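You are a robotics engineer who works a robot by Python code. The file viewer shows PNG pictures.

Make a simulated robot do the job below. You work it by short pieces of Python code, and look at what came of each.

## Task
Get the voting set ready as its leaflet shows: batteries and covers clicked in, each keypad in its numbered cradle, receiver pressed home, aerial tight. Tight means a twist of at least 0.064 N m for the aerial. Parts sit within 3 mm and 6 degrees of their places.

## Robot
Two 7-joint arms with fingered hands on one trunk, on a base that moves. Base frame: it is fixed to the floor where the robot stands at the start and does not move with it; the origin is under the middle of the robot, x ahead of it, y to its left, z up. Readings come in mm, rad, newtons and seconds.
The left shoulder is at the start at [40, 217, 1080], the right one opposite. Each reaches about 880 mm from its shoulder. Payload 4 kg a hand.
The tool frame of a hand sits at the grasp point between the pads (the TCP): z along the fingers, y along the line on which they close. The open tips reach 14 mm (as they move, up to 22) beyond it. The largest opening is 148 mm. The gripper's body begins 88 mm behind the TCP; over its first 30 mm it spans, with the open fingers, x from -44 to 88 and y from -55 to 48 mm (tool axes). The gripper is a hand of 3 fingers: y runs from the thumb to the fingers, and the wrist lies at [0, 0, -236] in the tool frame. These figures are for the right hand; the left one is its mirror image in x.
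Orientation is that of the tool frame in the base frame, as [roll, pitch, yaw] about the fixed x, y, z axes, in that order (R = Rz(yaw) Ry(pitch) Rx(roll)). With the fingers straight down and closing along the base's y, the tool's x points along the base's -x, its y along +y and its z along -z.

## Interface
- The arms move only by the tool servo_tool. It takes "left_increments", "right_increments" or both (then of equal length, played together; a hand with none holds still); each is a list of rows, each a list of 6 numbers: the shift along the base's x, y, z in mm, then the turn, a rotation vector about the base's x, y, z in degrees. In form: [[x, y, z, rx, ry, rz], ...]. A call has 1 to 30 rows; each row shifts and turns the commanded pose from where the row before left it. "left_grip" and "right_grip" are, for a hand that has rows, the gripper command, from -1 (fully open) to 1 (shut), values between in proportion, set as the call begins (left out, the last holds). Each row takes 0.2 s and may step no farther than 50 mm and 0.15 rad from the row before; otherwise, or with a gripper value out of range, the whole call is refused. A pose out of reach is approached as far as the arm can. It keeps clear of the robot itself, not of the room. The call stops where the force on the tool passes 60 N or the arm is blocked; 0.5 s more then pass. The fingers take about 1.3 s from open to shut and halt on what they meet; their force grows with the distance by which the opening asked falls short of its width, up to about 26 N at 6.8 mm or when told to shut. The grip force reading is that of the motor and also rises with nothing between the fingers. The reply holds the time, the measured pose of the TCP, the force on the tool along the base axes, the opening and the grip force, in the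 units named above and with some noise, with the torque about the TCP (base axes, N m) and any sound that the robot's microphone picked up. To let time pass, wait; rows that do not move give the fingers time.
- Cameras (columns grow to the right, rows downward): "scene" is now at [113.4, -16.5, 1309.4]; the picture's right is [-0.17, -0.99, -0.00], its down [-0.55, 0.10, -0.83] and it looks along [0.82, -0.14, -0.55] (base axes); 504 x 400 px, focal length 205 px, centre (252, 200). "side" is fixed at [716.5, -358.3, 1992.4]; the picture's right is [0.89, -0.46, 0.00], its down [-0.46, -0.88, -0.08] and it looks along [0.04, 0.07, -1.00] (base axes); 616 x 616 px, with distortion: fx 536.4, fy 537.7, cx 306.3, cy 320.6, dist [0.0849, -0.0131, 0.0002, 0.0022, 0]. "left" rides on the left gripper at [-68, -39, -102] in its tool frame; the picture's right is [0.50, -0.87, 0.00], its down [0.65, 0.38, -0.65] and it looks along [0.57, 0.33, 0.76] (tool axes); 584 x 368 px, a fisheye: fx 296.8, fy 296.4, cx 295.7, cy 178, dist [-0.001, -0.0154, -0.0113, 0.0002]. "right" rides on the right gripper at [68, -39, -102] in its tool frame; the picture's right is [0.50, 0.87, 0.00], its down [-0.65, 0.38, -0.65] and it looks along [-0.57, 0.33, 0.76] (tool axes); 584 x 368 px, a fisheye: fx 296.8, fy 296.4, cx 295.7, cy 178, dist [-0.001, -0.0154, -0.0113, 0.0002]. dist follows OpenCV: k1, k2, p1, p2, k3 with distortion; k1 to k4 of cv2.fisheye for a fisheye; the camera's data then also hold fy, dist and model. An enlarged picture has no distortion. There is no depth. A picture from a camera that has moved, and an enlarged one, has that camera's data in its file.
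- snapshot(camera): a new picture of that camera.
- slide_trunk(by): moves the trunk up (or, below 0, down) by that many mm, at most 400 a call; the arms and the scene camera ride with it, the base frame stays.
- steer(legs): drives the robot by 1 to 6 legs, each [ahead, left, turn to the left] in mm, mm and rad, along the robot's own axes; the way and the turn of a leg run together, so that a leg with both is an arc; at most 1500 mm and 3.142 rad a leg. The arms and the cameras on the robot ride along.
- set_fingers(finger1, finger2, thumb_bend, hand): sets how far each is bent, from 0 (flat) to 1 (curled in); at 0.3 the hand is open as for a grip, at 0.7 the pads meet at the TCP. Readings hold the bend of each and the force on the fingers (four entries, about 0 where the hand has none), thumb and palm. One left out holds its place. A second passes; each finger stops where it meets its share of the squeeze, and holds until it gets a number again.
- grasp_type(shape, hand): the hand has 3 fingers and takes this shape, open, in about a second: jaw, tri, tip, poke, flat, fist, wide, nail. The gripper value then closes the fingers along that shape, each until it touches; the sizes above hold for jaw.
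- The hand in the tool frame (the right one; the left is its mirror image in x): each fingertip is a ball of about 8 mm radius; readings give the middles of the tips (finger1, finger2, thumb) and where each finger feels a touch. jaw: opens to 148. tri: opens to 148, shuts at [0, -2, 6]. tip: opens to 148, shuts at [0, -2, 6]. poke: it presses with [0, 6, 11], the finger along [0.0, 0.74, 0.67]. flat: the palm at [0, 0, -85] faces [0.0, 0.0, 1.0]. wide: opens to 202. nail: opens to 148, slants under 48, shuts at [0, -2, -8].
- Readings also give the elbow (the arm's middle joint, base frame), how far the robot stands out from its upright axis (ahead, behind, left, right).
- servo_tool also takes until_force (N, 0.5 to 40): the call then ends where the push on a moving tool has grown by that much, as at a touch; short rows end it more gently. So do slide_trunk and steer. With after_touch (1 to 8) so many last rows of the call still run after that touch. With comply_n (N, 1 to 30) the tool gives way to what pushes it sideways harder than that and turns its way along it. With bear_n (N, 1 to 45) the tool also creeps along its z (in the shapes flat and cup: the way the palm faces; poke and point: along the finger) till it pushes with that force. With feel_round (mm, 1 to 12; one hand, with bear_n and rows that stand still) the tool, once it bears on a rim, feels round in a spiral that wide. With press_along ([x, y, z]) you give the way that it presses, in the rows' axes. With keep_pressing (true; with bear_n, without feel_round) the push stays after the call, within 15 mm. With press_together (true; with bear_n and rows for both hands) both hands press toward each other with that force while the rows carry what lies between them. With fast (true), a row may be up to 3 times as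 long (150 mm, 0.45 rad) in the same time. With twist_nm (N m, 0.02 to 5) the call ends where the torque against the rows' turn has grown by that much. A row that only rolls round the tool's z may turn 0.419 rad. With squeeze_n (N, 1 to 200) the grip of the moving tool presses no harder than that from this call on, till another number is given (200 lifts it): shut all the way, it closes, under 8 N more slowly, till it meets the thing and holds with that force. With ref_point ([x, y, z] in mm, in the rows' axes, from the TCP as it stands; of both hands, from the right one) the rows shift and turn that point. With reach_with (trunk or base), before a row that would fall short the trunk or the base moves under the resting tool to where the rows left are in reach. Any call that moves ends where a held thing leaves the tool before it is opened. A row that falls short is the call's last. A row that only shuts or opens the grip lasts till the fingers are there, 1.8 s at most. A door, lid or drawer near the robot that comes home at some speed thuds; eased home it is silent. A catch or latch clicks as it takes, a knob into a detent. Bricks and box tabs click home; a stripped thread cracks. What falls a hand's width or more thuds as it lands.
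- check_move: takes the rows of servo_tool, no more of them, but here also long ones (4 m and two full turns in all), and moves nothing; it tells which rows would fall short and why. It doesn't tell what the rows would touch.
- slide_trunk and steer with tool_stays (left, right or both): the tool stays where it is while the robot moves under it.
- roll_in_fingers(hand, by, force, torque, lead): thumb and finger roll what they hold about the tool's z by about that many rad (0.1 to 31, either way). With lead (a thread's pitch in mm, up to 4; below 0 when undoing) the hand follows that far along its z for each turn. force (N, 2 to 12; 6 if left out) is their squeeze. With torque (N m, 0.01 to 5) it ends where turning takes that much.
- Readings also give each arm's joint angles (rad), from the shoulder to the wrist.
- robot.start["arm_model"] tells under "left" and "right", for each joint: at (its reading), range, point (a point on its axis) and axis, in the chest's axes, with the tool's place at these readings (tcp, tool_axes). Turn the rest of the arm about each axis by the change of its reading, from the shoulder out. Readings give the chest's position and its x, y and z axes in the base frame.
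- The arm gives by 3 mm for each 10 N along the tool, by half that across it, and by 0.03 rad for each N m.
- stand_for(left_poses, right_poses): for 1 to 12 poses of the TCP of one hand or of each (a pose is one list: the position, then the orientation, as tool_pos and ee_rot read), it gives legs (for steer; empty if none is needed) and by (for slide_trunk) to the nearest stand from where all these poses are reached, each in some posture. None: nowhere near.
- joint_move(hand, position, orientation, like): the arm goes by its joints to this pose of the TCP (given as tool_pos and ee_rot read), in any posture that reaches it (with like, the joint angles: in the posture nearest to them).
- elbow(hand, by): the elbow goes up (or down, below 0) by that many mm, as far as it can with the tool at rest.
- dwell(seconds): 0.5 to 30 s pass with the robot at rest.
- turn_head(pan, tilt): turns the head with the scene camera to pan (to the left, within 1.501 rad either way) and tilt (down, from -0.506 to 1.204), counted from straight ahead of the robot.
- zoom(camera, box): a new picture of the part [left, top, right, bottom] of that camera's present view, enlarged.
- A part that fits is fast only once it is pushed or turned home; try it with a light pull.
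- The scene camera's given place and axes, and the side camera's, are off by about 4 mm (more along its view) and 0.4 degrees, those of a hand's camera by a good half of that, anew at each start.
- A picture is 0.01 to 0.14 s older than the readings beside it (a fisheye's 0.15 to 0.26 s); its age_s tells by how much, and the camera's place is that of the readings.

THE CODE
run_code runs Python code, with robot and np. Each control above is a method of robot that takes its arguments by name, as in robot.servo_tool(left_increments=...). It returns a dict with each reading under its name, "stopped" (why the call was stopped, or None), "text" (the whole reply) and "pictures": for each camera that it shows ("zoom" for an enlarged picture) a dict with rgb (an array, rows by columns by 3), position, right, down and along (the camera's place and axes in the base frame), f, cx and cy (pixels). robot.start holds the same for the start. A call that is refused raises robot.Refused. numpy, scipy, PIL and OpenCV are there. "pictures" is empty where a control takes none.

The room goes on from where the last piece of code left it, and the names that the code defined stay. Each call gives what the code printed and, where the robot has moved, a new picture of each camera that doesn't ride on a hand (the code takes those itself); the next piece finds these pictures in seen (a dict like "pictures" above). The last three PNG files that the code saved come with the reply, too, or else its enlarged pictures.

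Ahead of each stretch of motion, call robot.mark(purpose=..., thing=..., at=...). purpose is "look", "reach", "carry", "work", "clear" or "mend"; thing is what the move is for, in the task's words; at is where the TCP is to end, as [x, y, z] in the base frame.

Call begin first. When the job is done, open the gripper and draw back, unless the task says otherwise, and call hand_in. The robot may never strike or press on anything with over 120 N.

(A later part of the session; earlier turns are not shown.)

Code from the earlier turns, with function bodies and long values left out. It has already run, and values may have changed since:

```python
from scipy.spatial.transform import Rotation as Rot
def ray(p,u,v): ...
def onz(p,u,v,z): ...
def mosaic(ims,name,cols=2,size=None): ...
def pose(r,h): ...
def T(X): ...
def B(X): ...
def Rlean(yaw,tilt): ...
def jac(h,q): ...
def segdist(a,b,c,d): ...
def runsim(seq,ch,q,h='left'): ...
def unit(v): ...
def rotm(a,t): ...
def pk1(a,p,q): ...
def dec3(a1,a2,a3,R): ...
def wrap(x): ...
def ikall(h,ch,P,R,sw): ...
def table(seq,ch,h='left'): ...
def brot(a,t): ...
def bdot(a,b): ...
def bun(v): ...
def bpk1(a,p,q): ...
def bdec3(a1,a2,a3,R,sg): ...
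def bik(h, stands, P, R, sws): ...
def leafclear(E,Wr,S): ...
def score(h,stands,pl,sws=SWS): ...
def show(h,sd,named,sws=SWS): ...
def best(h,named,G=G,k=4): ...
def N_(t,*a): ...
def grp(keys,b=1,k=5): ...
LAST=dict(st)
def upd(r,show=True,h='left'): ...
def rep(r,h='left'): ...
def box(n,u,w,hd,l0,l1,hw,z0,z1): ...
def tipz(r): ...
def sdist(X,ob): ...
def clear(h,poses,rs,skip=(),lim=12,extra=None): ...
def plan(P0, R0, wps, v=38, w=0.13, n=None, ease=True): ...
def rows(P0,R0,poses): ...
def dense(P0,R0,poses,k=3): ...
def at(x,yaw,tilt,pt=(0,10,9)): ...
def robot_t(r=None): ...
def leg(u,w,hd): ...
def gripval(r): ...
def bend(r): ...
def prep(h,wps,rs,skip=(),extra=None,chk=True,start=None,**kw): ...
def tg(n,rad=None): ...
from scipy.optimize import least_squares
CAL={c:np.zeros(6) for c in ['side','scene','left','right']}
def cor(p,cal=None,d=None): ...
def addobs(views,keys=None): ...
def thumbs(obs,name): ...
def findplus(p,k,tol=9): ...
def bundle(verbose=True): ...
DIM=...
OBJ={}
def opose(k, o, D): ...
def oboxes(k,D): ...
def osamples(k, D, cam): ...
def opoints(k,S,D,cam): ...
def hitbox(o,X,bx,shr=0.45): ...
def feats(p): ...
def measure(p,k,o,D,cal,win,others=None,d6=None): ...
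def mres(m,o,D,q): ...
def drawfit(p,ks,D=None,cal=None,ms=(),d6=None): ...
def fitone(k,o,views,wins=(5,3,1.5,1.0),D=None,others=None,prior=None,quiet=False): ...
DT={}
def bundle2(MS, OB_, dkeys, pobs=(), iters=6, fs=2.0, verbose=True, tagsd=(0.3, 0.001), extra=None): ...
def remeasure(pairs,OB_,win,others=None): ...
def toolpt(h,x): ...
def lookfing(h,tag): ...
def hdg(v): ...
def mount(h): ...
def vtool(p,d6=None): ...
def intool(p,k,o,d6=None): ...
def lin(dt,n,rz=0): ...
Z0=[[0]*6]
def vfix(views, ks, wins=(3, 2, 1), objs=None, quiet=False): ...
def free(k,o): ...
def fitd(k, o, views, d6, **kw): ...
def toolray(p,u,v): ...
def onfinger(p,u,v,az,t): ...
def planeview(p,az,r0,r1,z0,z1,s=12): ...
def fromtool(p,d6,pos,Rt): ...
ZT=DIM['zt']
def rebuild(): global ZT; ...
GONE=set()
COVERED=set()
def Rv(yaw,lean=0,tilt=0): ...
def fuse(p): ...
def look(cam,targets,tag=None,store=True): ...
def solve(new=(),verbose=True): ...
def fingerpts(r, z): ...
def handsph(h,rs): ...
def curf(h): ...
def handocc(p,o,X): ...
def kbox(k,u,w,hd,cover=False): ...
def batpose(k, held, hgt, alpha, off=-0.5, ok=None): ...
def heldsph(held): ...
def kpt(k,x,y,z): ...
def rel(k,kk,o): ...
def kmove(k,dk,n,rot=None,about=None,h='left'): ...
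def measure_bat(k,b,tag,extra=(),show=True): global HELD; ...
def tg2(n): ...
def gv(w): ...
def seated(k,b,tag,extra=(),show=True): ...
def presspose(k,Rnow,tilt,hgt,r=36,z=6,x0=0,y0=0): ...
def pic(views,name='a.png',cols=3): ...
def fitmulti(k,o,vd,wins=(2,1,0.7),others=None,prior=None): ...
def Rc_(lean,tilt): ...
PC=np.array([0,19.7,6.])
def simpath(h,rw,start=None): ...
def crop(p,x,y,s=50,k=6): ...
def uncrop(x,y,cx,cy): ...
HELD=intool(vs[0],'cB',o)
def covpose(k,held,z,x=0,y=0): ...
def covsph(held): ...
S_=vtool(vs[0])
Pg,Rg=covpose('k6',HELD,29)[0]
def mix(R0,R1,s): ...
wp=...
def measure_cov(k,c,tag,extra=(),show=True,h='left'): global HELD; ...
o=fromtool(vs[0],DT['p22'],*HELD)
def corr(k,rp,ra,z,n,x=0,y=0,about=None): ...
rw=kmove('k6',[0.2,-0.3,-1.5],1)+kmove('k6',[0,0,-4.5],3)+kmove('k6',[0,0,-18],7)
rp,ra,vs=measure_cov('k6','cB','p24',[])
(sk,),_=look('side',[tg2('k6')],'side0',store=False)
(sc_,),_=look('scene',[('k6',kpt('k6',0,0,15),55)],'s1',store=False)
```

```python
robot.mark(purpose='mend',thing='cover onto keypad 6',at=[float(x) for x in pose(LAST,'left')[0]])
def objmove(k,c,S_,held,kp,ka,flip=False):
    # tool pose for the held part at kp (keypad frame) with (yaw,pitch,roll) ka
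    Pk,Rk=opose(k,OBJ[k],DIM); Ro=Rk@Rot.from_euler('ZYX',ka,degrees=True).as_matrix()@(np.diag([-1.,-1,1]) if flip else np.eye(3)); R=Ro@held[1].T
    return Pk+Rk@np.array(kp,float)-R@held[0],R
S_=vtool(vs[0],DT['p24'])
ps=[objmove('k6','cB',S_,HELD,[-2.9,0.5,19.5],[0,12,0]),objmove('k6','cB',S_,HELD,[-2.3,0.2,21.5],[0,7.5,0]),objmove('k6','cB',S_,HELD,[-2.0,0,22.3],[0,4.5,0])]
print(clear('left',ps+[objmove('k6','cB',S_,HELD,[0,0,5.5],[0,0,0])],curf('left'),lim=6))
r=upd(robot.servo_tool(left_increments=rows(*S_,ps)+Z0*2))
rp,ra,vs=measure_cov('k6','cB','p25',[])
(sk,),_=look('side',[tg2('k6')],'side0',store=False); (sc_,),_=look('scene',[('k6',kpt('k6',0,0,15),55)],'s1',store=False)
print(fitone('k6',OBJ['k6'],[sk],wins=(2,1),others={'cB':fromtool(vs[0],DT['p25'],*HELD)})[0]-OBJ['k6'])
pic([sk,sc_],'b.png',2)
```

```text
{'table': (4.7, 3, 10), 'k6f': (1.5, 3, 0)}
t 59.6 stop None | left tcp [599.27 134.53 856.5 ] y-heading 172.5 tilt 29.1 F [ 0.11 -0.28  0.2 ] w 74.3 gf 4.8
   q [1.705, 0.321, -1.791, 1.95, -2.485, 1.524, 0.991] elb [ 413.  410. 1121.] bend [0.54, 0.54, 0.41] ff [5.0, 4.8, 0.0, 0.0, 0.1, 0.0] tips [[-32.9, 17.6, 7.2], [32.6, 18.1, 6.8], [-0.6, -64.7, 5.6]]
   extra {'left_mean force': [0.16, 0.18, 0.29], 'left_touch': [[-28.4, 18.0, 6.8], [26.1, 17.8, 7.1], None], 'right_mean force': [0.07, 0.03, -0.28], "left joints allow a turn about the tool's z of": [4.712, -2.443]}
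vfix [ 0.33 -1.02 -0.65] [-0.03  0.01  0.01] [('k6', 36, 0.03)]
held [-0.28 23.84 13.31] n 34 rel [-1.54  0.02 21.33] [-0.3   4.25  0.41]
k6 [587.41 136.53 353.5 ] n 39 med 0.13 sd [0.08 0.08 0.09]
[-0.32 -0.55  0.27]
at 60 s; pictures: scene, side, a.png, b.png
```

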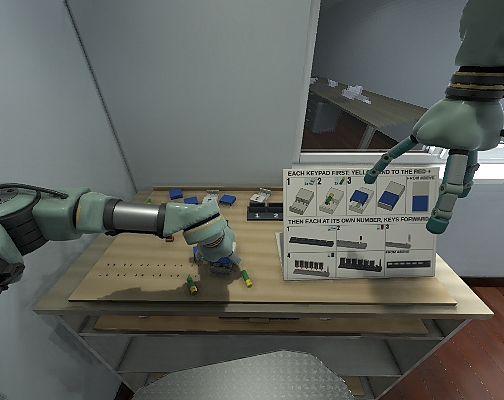

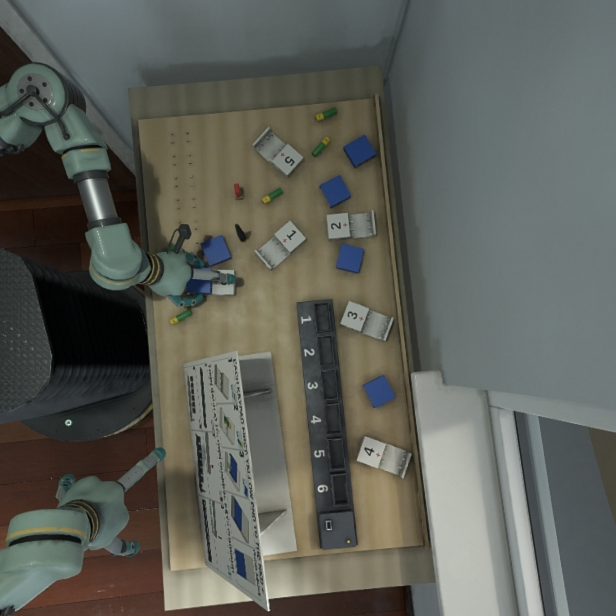

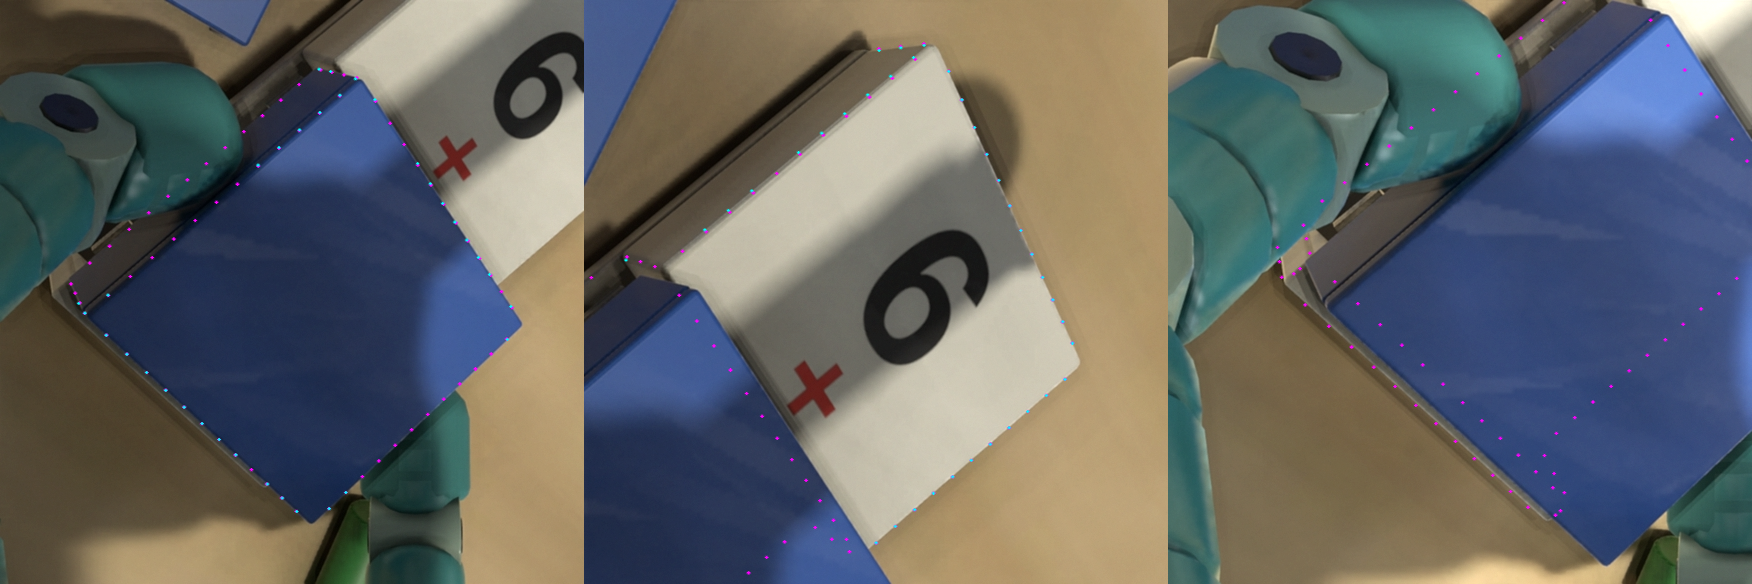

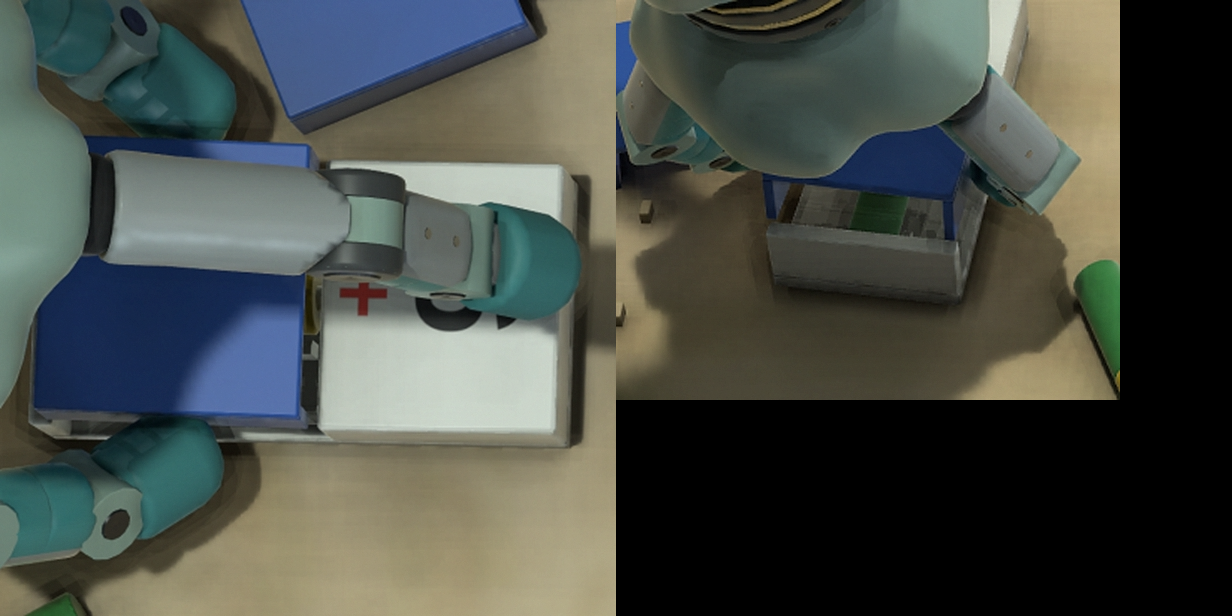

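```python
OBJ['k6']=OBJ['k6']+[-0.2,-0.3,0.15]
rw=kmove('k6',[3.5,0,0],2)+kmove('k6',[0.7,0,-3],2)+kmove('k6',[0,0,-5],2,rot=[0,-4.25,0.3],about=HELD[0])+kmove('k6',[0,0,-11],5)
r=upd(robot.servo_tool(left_increments=rw,until_force=9))
(sk,),_=look('side',[tg2('k6')],'side0',store=False); (sc_,),_=look('scene',[('k6',kpt('k6',0,0,15),55)],'s1',store=False)
ok=fitone('k6',OBJ['k6']+[2,0,0],[sk],wins=(3,2,1),others={'cB':np.r_[kpt('k6',2,0,8),OBJ['k6'][2],0,0]})[0]; print(ok-OBJ['k6']); OBJ['k6']=ok
rp,ra,vs=measure_cov('k6','cB','p26',[])
pic([sk,sc_],'b.png',2)
```

```text
t 62.5 stop None | left tcp [603.37 134.78 839.5 ] y-heading 172.8 tilt 33.5 F [-0.59  0.41  4.1 ] w 74.2 gf 5.3
   q [1.662, 0.323, -1.824, 1.99, -2.632, 1.518, 1.084] elb [ 416.  413. 1106.] bend [0.54, 0.54, 0.41] ff [5.6, 5.0, 0.0, 0.1, 0.1, 0.1] tips [[-34.5, 17.2, 7.4], [32.6, 18.1, 6.8], [-0.6, -64.7, 5.6]]
   extra {'left_touch': [[-27.8, 17.8, 7.0], [25.0, 17.4, 6.3], None], "left joints allow a turn about the tool's z of": [4.887, -2.269], 'heard': 'snap'}
k6 [590.16 136.27 352.99] n 39 med 0.09 sd [0.05 0.07 0.08]
[ 2.64 -0.51 -0.39]
vfix [ 0.69  0.63 -0.24] [-0.01  0.    0.02] [('k6', 38, 0.05), ('k6', 28, 0.16)]
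held [-0.46 23.35 12.68] n 40 rel [ 0.06 -0.19  5.04] [ 0.37  0.24 -0.56]
at 62 s; pictures: scene, side, a.png, b.png
```

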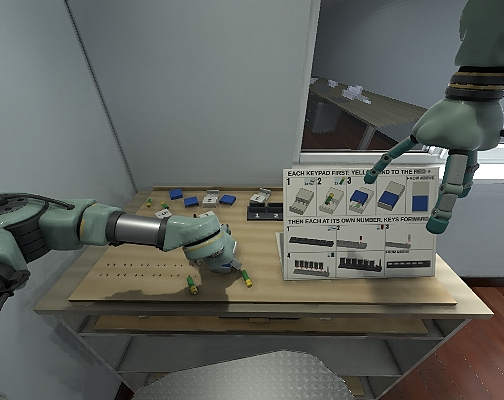

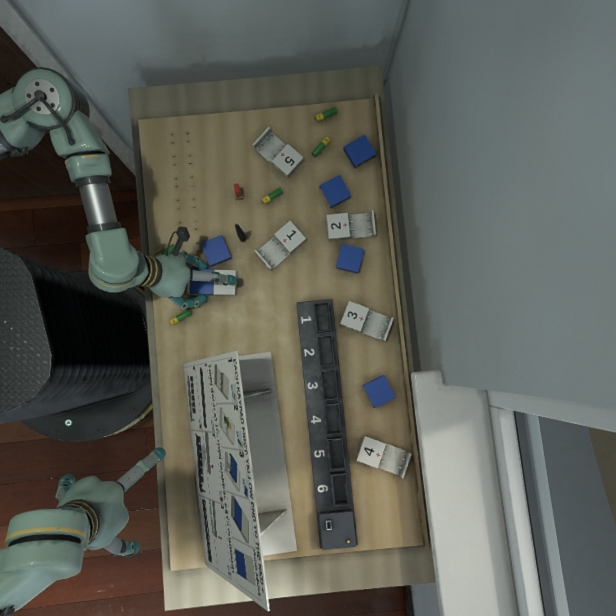

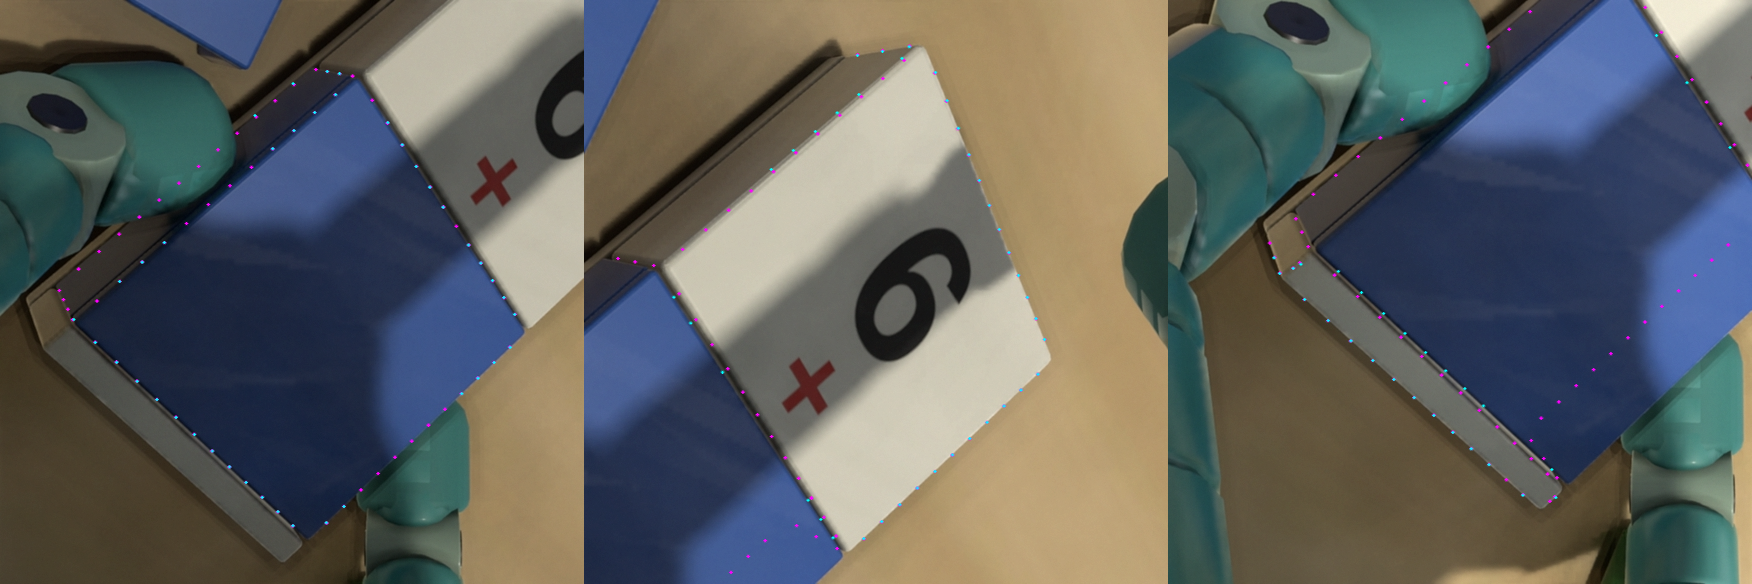

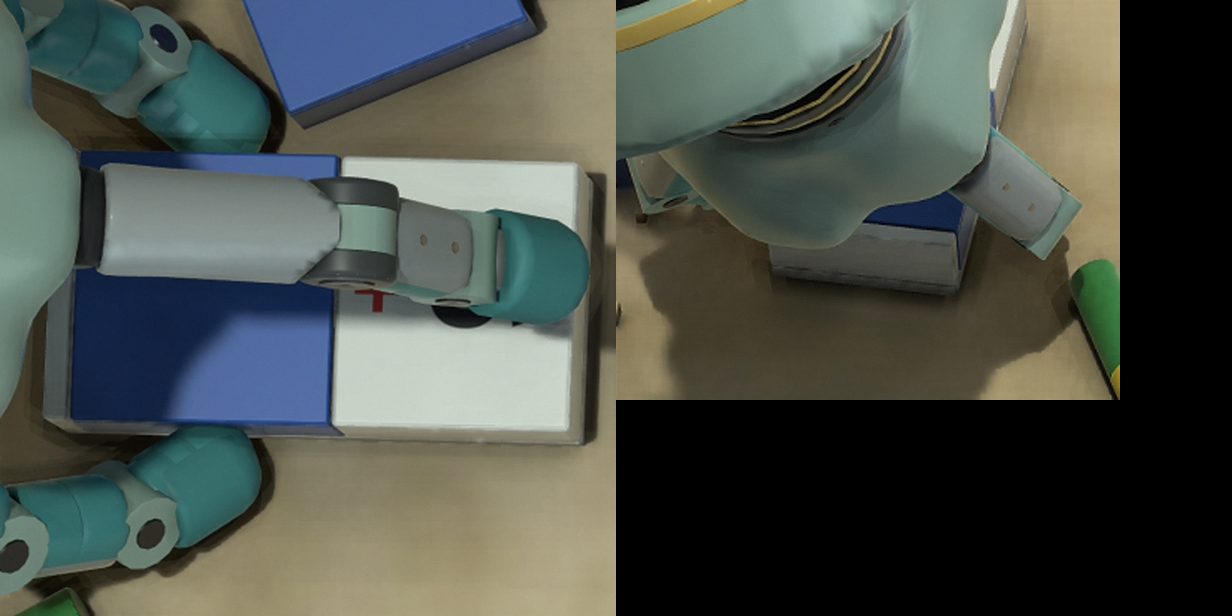

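```python
COVERED.add('k6'); rebuild()
S_=vtool(vs[0],DT['p26']); P0,R0=S_
wp=[(P0+B([0,-2,6]),R0),(P0+B([6,-14,7]),R0),(P0+B([24,-24,6]),R0)]
rw=prep('left',wp,curf('left'),start=S_,n=5,chk=False,skip=('k6','table'))
robot.mark(purpose='work',thing='keypad 6',at=[float(x) for x in P0+B([24,-24,1])])
r=upd(robot.servo_tool(left_increments=rw))
(sk,),_=look('side',[('k6',kpt('k6',45,-20,15),70)],'side0',store=False); (sc_,),_=look('scene',[('k6',kpt('k6',24,-20,15),65)],'s1',store=False)
vs,full=look('left',[('held',toolpt('left',HELD[0]+HELD[1]@[20,0,9]),60)],'p27')
o0=fromtool(vs[0],None,*HELD); o,ms=fitd('cB',o0,vs[:1],np.zeros(6),wins=(3,2,1),prior=[5]*6); print(o-o0,o[2]-ZT)
pic([sk,sc_,vs[0]],'a.png',3)
```

```text
5 rows; clear {'cA': (6.3, 0, 1)}
t 64.0 stop None | left tcp [625.03 109.86 843.7 ] y-heading 172.8 tilt 33.4 F [ 0.13 -1.13 -0.3 ] w 74.5 gf 5.4
   q [1.656, 0.25, -1.801, 1.871, -2.592, 1.503, 1.038] elb [ 423.  384. 1107.] bend [0.53, 0.54, 0.41] ff [4.9, 5.0, 0.0, 0.0, 0.0, 0.0] tips [[-32.8, 18.6, 6.6], [32.6, 18.1, 6.8], [-0.6, -64.7, 5.6]]
   extra {'left_touch': [[-27.9, 19.3, 7.5], [26.2, 18.2, 7.2], None], "left joints allow a turn about the tool's z of": [4.887, -2.269]}
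cB [612.96 111.91 819.35  -6.47   2.79  -0.17] n 45 med 0.06 sd [0.09 0.11 0.16 0.13 0.41 0.31]
[-0.46  0.05 -0.65  0.07  2.63  0.47] 7.583015119003562
at 64 s; pictures: scene, side, a.png
```

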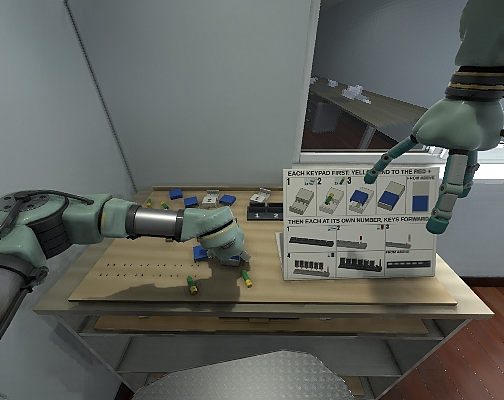

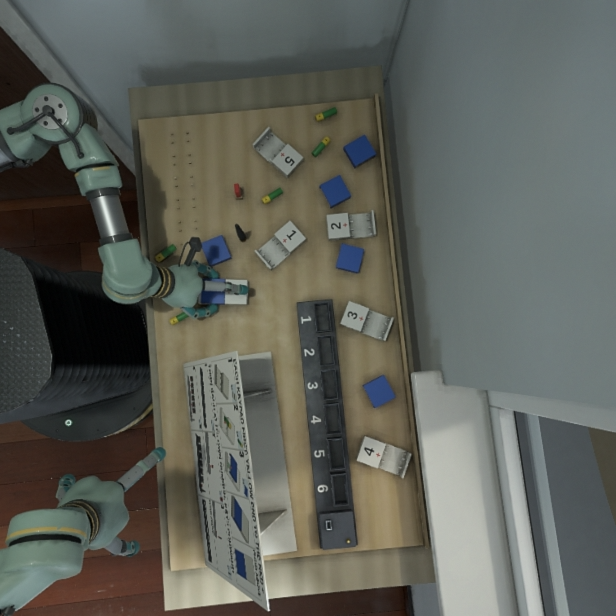

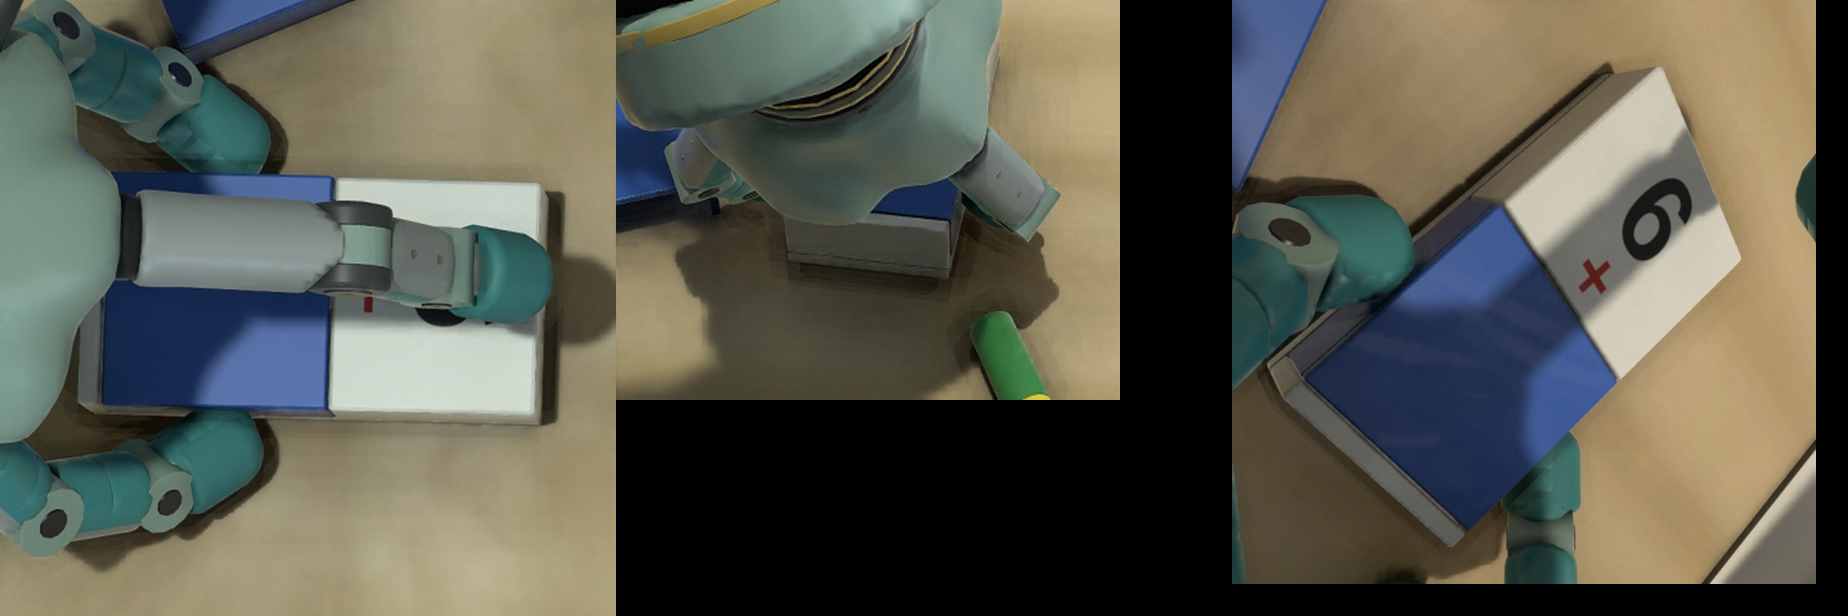

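```python
robot.mark(purpose='clear',thing='keypad 6',at=[float(x) for x in pose(LAST,'left')[0]+[0,0,40]])
r=upd(robot.servo_tool(left_increments=lin([0,0,-2.6],1)))
r=upd(robot.servo_tool(left_increments=Z0+lin([0,0,12],1)+lin([-4,-4,26],1),left_grip=gv(84)))
OBJ['k6']=np.array([613,112,353.5])
def cpose(k): return np.r_[kpt(k,0,0,5.5),OBJ[k][2],0,0]
(sk,),_=look('side',[tg2('k6')],'side0',store=False)
OBJ['k6']=fitone('k6',OBJ['k6'],[sk],wins=(3,2,1),others={'cB':cpose('k6')})[0]; rebuild()
(s1_,s2_),_=look('scene',[('sill',(1007,-850,900),130),('sill',(1100,-160,900),130)],'s1',store=False)
(s3_,),_=look('side',[('sill',(1007,-200,880),130)],'side0',store=False)
pic([s1_,s2_,s3_])
```

```text
t 64.5 stop None | left tcp [626.42 109.88 842.8 ] y-heading 172.9 tilt 33.4 F [-0.24  1.41 -0.9 ] w 74.5 gf 5.1
   q [1.651, 0.25, -1.803, 1.869, -2.597, 1.499, 1.042] elb [ 427.  385. 1103.] bend [0.53, 0.54, 0.41] ff [4.9, 5.0, 0.0, 0.1, 0.0, 0.0] tips [[-32.8, 18.6, 6.6], [32.6, 18.1, 6.8], [-0.6, -64.7, 5.6]]
   extra {'left_touch': [[-27.7, 18.4, 6.1], [26.0, 18.6, 6.6], None], "left joints allow a turn about the tool's z of": [4.887, -2.269]}
t 65.8 stop None | left tcp [620.99 105.97 878.2 ] y-heading 172.9 tilt 33.4 F [0.24 0.2  0.  ] w 84.4 gf 0.2
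   q [1.717, 0.25, -1.763, 1.888, -2.532, 1.543, 1.012] elb [ 423.  383. 1125.] bend [0.47, 0.48, 0.47] ff [0.0, 0.0, 0.0, 0.0, 0.0, 0.1] tips [[-43.4, 25.0, 6.5], [42.8, 25.4, 6.6], [0.0, -51.3, 5.8]]
   extra {"left joints allow a turn about the tool's z of": [4.712, -2.269]}
k6 [612.85 112.9  353.12] n 42 med 0.12 sd [0.05 0.06 0.07]
at 66 s; pictures: scene, side, a.png
```

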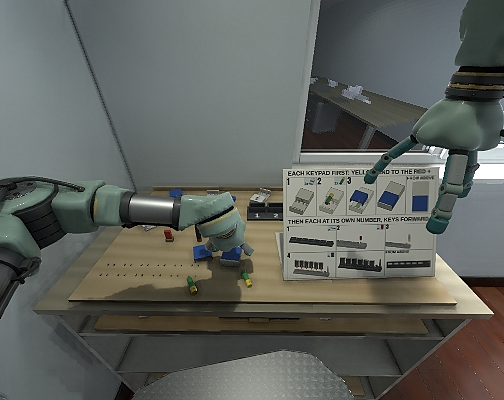

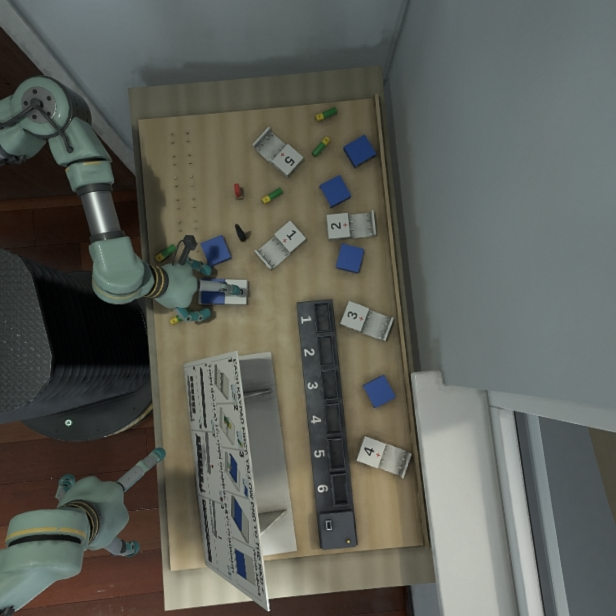

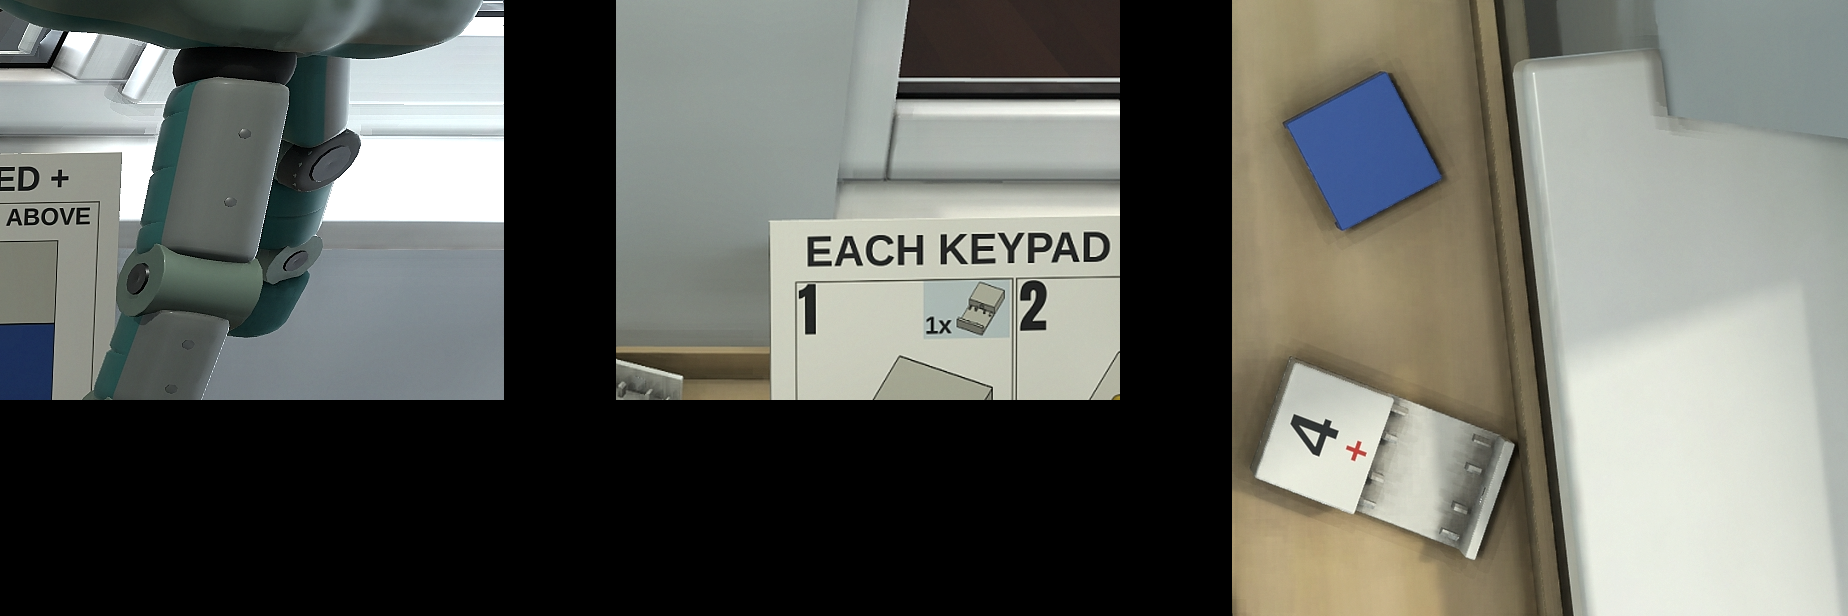

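```python
print(LAST['left_shape'])
def wline(o1,o2):
    (p1,d1),(p2,d2)=ray(*o1),ray(*o2); p1,d1,p2,d2=map(T,(p1,d1,p2,d2)); t=np.linalg.solve(np.array([d1[[0,2]],-d2[[0,2]]]).T,(p2-p1)[[0,2]]); return p1+t[0]*d1,p2+t[1]*d2
print('sill top front',wline((cor(s3_),1560-1232,480),(cor(s1_),420,222)),'bottom',wline((cor(s3_),1558-1232,480),(cor(s1_),420,249)))
print('rail top',wline((cor(s3_),1520-1232,400),(cor(s2_),720-616,354)))
for z in (880,900): print(T(onz(cor(s3_),1514-1232,66,z)),T(onz(cor(s3_),1658-1232,50,z)),T(onz(cor(s3_),1672-1232,116,z)))
```

```text
nail
sill top front (array([1012.25, -280.68,  876.59]), array([ 1012.25, -1004.49,   876.59])) bottom (array([1016.2 , -285.43,  851.3 ]), array([ 1016.2 , -1024.27,   851.3 ]))
rail top (array([1007.32, -252.98,  830.4 ]), array([1007.32,  -56.5 ,  830.4 ]))
[1011.91 -103.87  880.  ] [1074.54 -103.05  880.  ] [1077.21 -131.74  880.  ]
[1008.09 -103.22  900.  ] [1069.59 -102.41  900.  ] [1072.22 -130.59  900.  ]
at 66 s; pictures: none, as the robot has not moved
```

```python
box('sill',1112,-704,0,-100,100,600,851,877); box('wall',1175,868,0,-100,100,1000,0,3000); box('wall2',1175,-1132,0,-100,100,1000,0,860); box('glass',1290,-1132,0,-100,100,1000,0,3000)
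box('aerial',688,224,0,-6,6,6,ZT,931); box('recv',689,322,0,-7,7,13,ZT,866)
_rb=rebuild
def rebuild():
    _rb(); box('rail',1008,30,0,-4.5,4.5,480,ZT,830.5)
rebuild()
NH=(np.array([0,-5.8,-7.7]),np.array([[1,0,0],[0,-1,0],[0,0,-1.]]))
def bpick(b,sg,dz=0):
    o=OBJ[b]; R=Rlean(o[2]-90*sg,0); return B([o[0],o[1],ZT+7+dz])-R@np.array([0,-5.8,-7]),R
def bplace(k,sg,tilt,z=27,yo=-5.8,zo=-7.7):
    o=OBJ[k]; y=o[2]-90*sg; R=Rv(y,y+180,tilt); return B([o[0],o[1],ZT+z])-R@np.array([0,yo,zo]),R
def cpick(c,flip,tilt,off=0,z=10.8):
    o=OBJ[c]; a=np.radians(o[2]); return at((o[0]+off*np.cos(a),o[1]+off*np.sin(a),ZT+z),o[2]+180*flip,tilt,PC)
def fmt(d): return {k:v[0] for k,v in d.items()}
N33=[(24.5,-7.8)]*3; N0=[(8,-8)]*3
for b in ('bA','bB','bD','bE','bF'):
    for sg in (1,-1): print(b,'y',round((OBJ[b][2]-90*sg)%360),fmt(clear('left',[bpick(b,sg,dz) for dz in (0,15,30)],N33,skip=('table',b),lim=8)))
for k in ('k1','k2','k3','k4','k5'):
    for sg in (1,-1): print(k,'y',round((OBJ[k][2]-90*sg)%360),fmt(clear('left',[bplace(k,sg,12)],N33,skip=('table',),lim=8)),'press',fmt(clear('left',[bplace(k,sg,12,19.5,-18,-1)],N0,skip=('table',),lim=8)))
for c in ('cA','cC','cD','cE','cF'):
    for fl in (0,1): print(c,'lean',round((OBJ[c][2]+180*fl)%360),fmt(clear('left',[cpick(c,fl,16,z=z) for z in (10.8,25)],(43,43,50),skip=('table',c),lim=8)))
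for k in ('k1','k2','k3','k4','k5'):
    for fl in (0,1): print(k,'lean',round((OBJ[k][2]+180*fl)%360),fmt(clear('left',[cpick(k,fl,16,z=16.3)],(43,43,50),skip=('table',k+'f',k+'p'),lim=8)))
```

```text
bA y 122 {}
bA y 302 {}
bB y 113 {'k6e': 7.5}
bB y 293 {}
bD y 117 {'recv': -11.2, 'k5h': -4.0}
bD y 297 {'aerial': 34.2}
bE y 313 {'cC': 3.1}
bE y 133 {'k5h': -3.4, 'bF': 2.4}
bF y 108 {}
bF y 288 {}
k1 y 305 {'aerial': 8.6, 'k1h': -0.2, 'k1e': -0.2} press {'aerial': 16.5, 'k1h': 4.0, 'k1e': 4.0}
k1 y 125 {'aerial': 21.2, 'k1h': -0.2, 'k1e': -0.2} press {'aerial': 13.7, 'k1h': 4.0, 'k1e': 4.0}
k2 y 90 {'wall': 30.7, 'k2h': -0.2, 'k2e': -0.2, 'cE': 4.6} press {'wall': 30.7, 'k2h': 4.0, 'k2e': 4.0}
k2 y 270 {'k2h': -0.2, 'k2e': -0.2} press {'k2h': 4.0, 'k2e': 4.0}
k3 y 64 {'rail': 7.9, 'k3h': -0.2, 'k3e': -0.2} press {'k3h': 4.0, 'k3e': 4.0}
k3 y 244 {'k3h': -0.2, 'k3e': -0.2} press {'k3h': 4.0, 'k3e': 4.0}
k4 y 64 {'rail': 6.3, 'sill': -14.1, 'k4h': -0.2, 'k4e': -0.2} press {'sill': -11.2, 'k4h': 4.0, 'k4e': 4.0}
k4 y 244 {'sill': 2.6, 'k4h': -0.2, 'k4e': -0.2} press {'sill': 12.6, 'k4h': 4.0, 'k4e': 4.0}
k5 y 223 {'k5h': -0.2, 'k5e': -0.2} press {'k5h': 4.0, 'k5e': 4.0}
k5 y 43 {'k5h': -0.2, 'k5e': -0.2} press {'k5h': 4.0, 'k5e': 4.0}
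cA lean 17 {'aerial': 2.7}
cA lean 197 {'aerial': -17.7}
cC lean 115 {'rail': -4.6, 'wall': 10.2}
cC lean 295 {'rail': -9.3}
cD lean 22 {'k2h': 7.6}
cD lean 202 {'k2h': 0.3}
cE lean 160 {'k2h': -6.0, 'k2f': 1.8, 'k2p1': 0.3}
cE lean 340 {'k2h': 5.4, 'k2f': 3.5, 'k2p1': 4.6}
cF lean 22 {'wall': 28.2, 'sill': 4.3}
cF lean 202 {'rail': 3.3, 'sill': -10.7}
k1 lean 35 {'aerial': 26.9}
k1 lean 215 {'aerial': -9.1, 'k1h': 5.0}
k2 lean 180 {'cE': 3.2}
k2 lean 0 {'wall': 27.0, 'k2h': 5.0, 'cE': 6.3}
k3 lean 154 {}
k3 lean 334 {'wall': 21.6, 'k3h': 5.0}
k4 lean 154 {'sill': -20.5}
k4 lean 334 {'rail': 7.7, 'sill': -10.9, 'k4h': 5.0}
k5 lean 313 {}
k5 lean 133 {'k5h': 5.0}
at 66 s; pictures: none, as the robot has not moved
```

```python
def score2(h,stands,PR,sws):
    q,mg,E,Wr,S=bik(h,stands,*PR,sws)
    cl=np.minimum(np.minimum((leafclear(E,Wr,S)-55)/150,(625-62-E[...,1])/150),(E[...,2]-985)/150)
    return np.minimum(mg,cl[...,None]),q
LP=dict(Bk3=bplace('k3',1,12),bF=bpick('bF',1),Bk5=bplace('k5',1,12),bD=bpick('bD',-1),Bk2=bplace('k2',-1,12),bE=bpick('bE',1),Bk1=bplace('k1',1,10),cD=cpick('cD',1,16),Ck2=cpick('k2',0,18,z=16),cE=cpick('cE',0,18),Ck3=cpick('k3',0,18,z=16),cC=cpick('cC',0,14),Ck5=cpick('k5',1,16,z=16),cA=cpick('cA',0,5),Ck1=cpick('k1',0,5,z=16))
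G=np.array([(u,w,hd,z) for u in (130,165) for w in range(-120,241,20) for hd in (-15,-25,-35,-45,-55) for z in (1080,1120,1160,1200,1240,1280)],float)
SWS=list(range(-110,-19,10))
CN={k:(score2('left',G,v,SWS)[0]>0.12).sum(1) for k,v in LP.items()}
def grp2(keys,b=1,k=4,CN=CN,G=G):
    c=np.stack([CN[x][:,b] for x in keys]); v=c.min(0)+0.05*c.mean(0); o=np.argsort(-v)[:k]
    print(keys); [print('   ',G[i].astype(int).tolist(),c[:,i]) for i in o]
grp2(list(LP)); grp2(list(LP),0)
grp2(['Bk3']); grp2(['Bk3','Bk2','cD','Ck2','cE','Ck3','bD','bE','Bk1']); grp2(['bF','Bk5','bD','Bk2','bE','Bk1','cD','Ck2','cE','Ck3']); grp2(['cC','Ck5']); grp2(['cA','Ck1','Ck5'])
```

```text
['Bk3', 'bF', 'Bk5', 'bD', 'Bk2', 'bE', 'Bk1', 'cD', 'Ck2', 'cE', 'Ck3', 'cC', 'Ck5', 'cA', 'Ck1']
    [165, 120, -45, 1240] [0 9 5 3 8 7 3 5 7 7 8 0 1 5 6]
    [165, 240, -55, 1280] [0 8 0 3 8 8 3 6 7 7 0 9 0 5 6]
    [165, 40, -55, 1280] [ 8  0  3  2 10 10  4  6  6  5  8  0  2  2  4]
    [165, 140, -45, 1240] [0 9 1 3 8 7 2 5 7 7 8 0 1 5 6]
['Bk3', 'bF', 'Bk5', 'bD', 'Bk2', 'bE', 'Bk1', 'cD', 'Ck2', 'cE', 'Ck3', 'cC', 'Ck5', 'cA', 'Ck1']
    [165, 120, -45, 1240] [0 8 5 4 7 7 6 6 7 7 8 0 0 6 6]
    [165, 240, -55, 1280] [0 8 0 6 7 8 6 7 7 7 0 7 0 6 6]
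    [165, 180, -55, 1280] [0 8 1 6 7 6 6 7 7 7 8 0 0 6 6]
    [165, 200, -45, 1240] [0 8 0 6 7 7 6 7 7 7 0 6 0 6 6]
['Bk3']
    [165, 80, -55, 1240] [8]
    [165, 40, -55, 1280] [8]
    [165, 20, -55, 1280] [8]
    [165, 20, -45, 1200] [8]
['Bk3', 'Bk2', 'cD', 'Ck2', 'cE', 'Ck3', 'bD', 'bE', 'Bk1']
    [165, 20, -45, 1200] [8 8 4 6 6 7 4 5 4]
    [165, 0, -45, 1200] [6 8 4 6 6 7 4 5 3]
    [165, 40, -45, 1160] [6 7 3 5 5 7 4 3 3]
    [165, 20, -45, 1160] [6 7 3 5 5 6 3 3 3]
['bF', 'Bk5', 'bD', 'Bk2', 'bE', 'Bk1', 'cD', 'Ck2', 'cE', 'Ck3']
    [165, 120, -45, 1240] [9 5 3 8 7 3 5 7 7 8]
    [165, 100, -35, 1160] [7 2 5 7 6 2 5 6 6 7]
    [165, 100, -45, 1200] [8 4 3 7 4 2 3 6 6 7]
    [165, 120, -55, 1240] [7 2 2 8 6 2 4 6 6 7]
['cC', 'Ck5']
    [165, 180, -45, 1200] [8 1]
    [165, 120, -55, 1200] [7 1]
    [165, 220, -45, 1160] [7 1]
    [165, 200, -45, 1200] [7 1]
['cA', 'Ck1', 'Ck5']
    [130, -40, -15, 1280] [7 7 8]
    [130, 20, -15, 1280] [7 7 8]
    [130, 0, -15, 1280] [7 7 8]
    [130, -20, -15, 1280] [7 7 8]
at 66 s; pictures: none, as the robot has not moved
```

```python
def others_(): return {n:v for n,v in OBJ.items() if n not in GONE}
def near(x,n=2,excl=()):
    c=[(np.hypot(*(OBJ[k][:2]-np.array(x[:2]))),k) for k in OBJ if k not in GONE and k not in excl]; return [k for d,k in sorted(c)[:n]]
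def tfix(views,ks,objs=None,wins=(3,2,1),rot=.0008,quiet=False):
    # like vfix, with the turn held close to the reading
    objs=objs or others_(); d6=np.zeros(6); pr=np.array([2.0]*3+[rot]*3); oc={**objs,**{'cZ'+k:cpose(k) for k in COVERED}}
    for win in wins:
        ms=[m for m in (measure(p,k,objs[k],DIM,CAL,win,oc,d6) for p,k in zip(views,ks)) if m]
        if not ms: print('tfix: nothing seen'); return d6,ms
        so=least_squares(lambda x:np.concatenate([mres(m,objs[m['k']],DIM,cor(m['p'],None,x*pr))/m['sig']/np.sqrt(max(1,len(m['sig'])/12)) for m in ms]+[x]),d6/pr,loss='cauchy',f_scale=max(1.0,1.5*win)); d6=so.x*pr
    if not quiet: print('tfix',d6[:3],np.degrees(d6[3:]),[(m['k'],len(m['S']),round(float(np.median(np.abs(mres(m,objs[m['k']],DIM,cor(m['p'],None,d6))/m['sc']))),2)) for m in ms])
    return d6,ms
TAGN=[30]
def newtag(): TAGN[0]+=1; return 'p%d'%TAGN[0]
def locate(h,ks,show=True):
    tag=newtag(); vs,full=look(h,[tg2(k) for k in ks],tag); DT[tag],ms=tfix(vs,[p['name'] for p in vs])
    if show: mosaic([drawfit(p,{p['name']:OBJ[p['name']]},ms=ms,d6=DT[tag]) for p in vs]+[full],'a.png',cols=3)
    return vtool(vs[0],DT[tag])
def mark(purpose,thing,P): robot.mark(purpose=purpose,thing=thing,at=[float(x) for x in P])
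Pg,Rg=bpick('bA',1,0.8); S_=pose(LAST,'left')
wp=[(B([560,165,ZT+62]),mix(S_[1],Rg,.6)),(Pg+[0,0,22],Rg)]
rw=prep('left',wp,[(35,-3)]*3,chk=False,v=34); simpath('left',rw)
mark('reach','battery for keypad 3',Pg)
r=upd(robot.servo_tool(left_increments=rw+Z0,left_grip=gv(33),squeeze_n=5))
S_=locate('left',['bA']); print(T(Pg-S_[0]),np.degrees(Rot.from_matrix(Rg@S_[1].T).as_rotvec()))
```

```text
10 rows; clear {'bA': (10.9, 26, 10)}
  sim: q end [ 1.8   0.46 -1.92  1.88 -1.89  1.52 -0.26] max err 0.0 elbow end [ 386.  452. 1147.] w range 390.0 452.0 zmin 1127.0 leaf 227
t 68.7 stop None | left tcp [511.24 215.43 835.3 ] y-heading 121.6 tilt 0.3 F [0.63 0.04 0.2 ] w 32.0 gf 0.1
   q [1.801, 0.468, -1.911, 1.902, -1.894, 1.52, -0.258] elb [ 384.  459. 1149.] bend [0.66, 0.66, 0.54] ff [0.0, 0.0, 0.0, 0.0, 0.0, 0.1] tips [[-21.2, 11.6, -8.6], [21.7, 12.6, -8.1], [0.0, -24.6, -8.3]]
   extra {"left joints allow a turn about the tool's z of": [2.793, -3.84]}
tfix [ 1.04 -1.75 -0.06] [ 0.   -0.   -0.01] [('bA', 46, 0.21)]
[ -0.83  -0.15 -21.83] [ 0.23 -0.02  0.24]
at 69 s; pictures: scene, side, a.png
```

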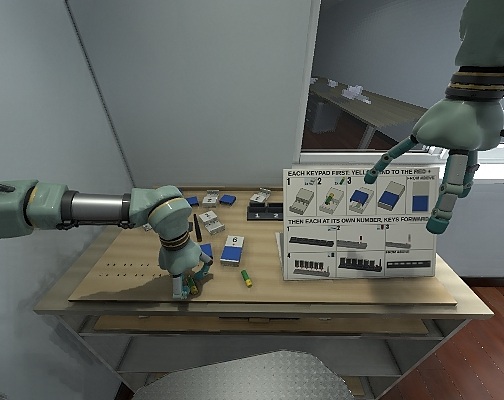

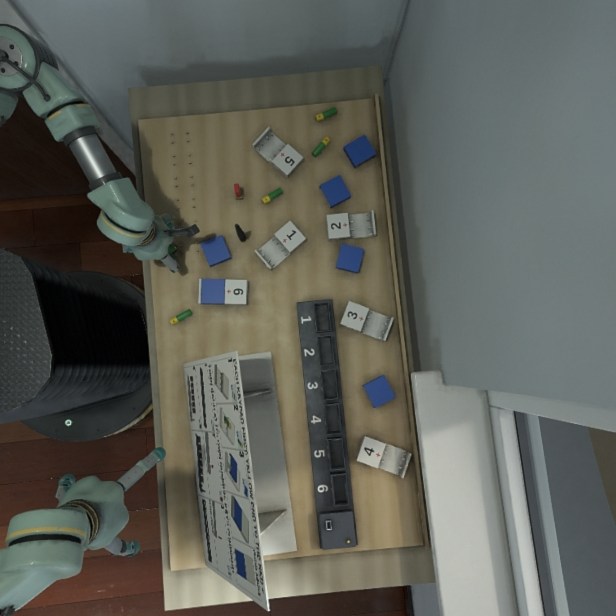

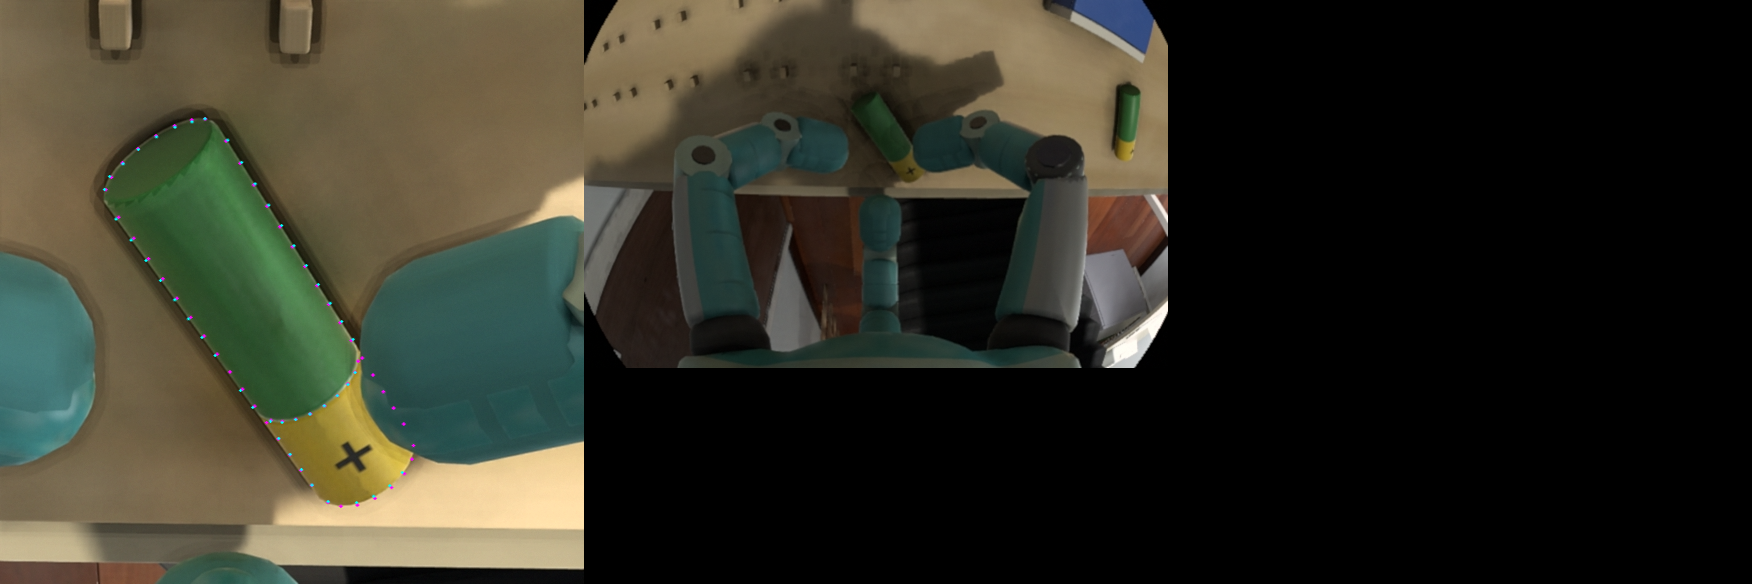

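```python
def descend(h,S_,Pg,Rg,n=3):
    fr=np.cumsum([0.45,0.37,0.18] if n==3 else np.ones(n)/n); d=Pg-S_[0]; lat=np.array([d[0],d[1],0])
    ps=[(S_[0]+lat*min(1,f*1.6)+[0,0,d[2]*f],mix(S_[1],Rg,min(1,f*1.6))) for f in fr]; return rows(*S_,ps)
def heldfit(h,b,guess,show=True,rad=34,ctr=(0,0,0)):
    tag=newtag(); vs,full=look(h,[('held',toolpt(h,guess[0]+guess[1]@np.array(ctr,float)),rad)],tag); o0=fromtool(vs[0],None,*guess)
    o,ms=fitd(b,o0,vs,np.zeros(6),wins=(3,2,1,0.7),prior=[5,5,5,5,5,0.01 if b[0]=='b' else 5],quiet=True); H=intool(vs[0],b,o)
    print('held',H[0],H[1][:,0],'n',len(ms[0]['S']) if ms else 0,'change',(o-o0).round(1))
    if show: mosaic([drawfit(vs[0],{b:o},ms=ms),full],'a.png')
    return H
def bguess(b,Rg): return np.array([0,-5.8,-7.5]),Rg.T@opose(b,OBJ[b],DIM)[1]
r=upd(robot.servo_tool(left_increments=descend('left',S_,Pg,Rg)),show=False)
mark('carry','battery for keypad 3',bplace('k3',1,12)[0])
r=upd(robot.servo_tool(left_increments=Z0*2+lin([0,0,16],2)+lin([3,-4,16],1),left_grip=1,squeeze_n=5))
HELD=heldfit('left','bA',bguess('bA',Rg)); GONE.add('bA'); rebuild()
```

```text
t 71.8 stop None | left tcp [513.1  212.41 845.1 ] y-heading 121.7 tilt 0.3 F [-0.3  -0.87  0.1 ] w 10.3 gf 5.0
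   q [1.84, 0.445, -1.923, 1.887, -1.855, 1.522, -0.267] elb [ 383.  448. 1159.] bend [0.74, 0.74, 0.56] ff [4.9, 5.8, 0.0, 0.0, 5.0, 0.0] tips [[-6.3, 5.5, -7.5], [6.3, 5.0, -8.5], [0.1, -20.2, -7.3]]
   extra {'left_touch': [[-3.3, 1.8, -4.3], [2.9, 2.5, -4.6], [0.0, -15.4, -5.7]], "left joints allow a turn about the tool's z of": [2.618, -3.84]}
held [ 0.91 -7.96 -3.25] [ 1.   -0.01 -0.02] n 31 change [ 0.4 -2.3 -4.3  0.6 -1.1 -0. ]
at 72 s; pictures: scene, side, a.png
```

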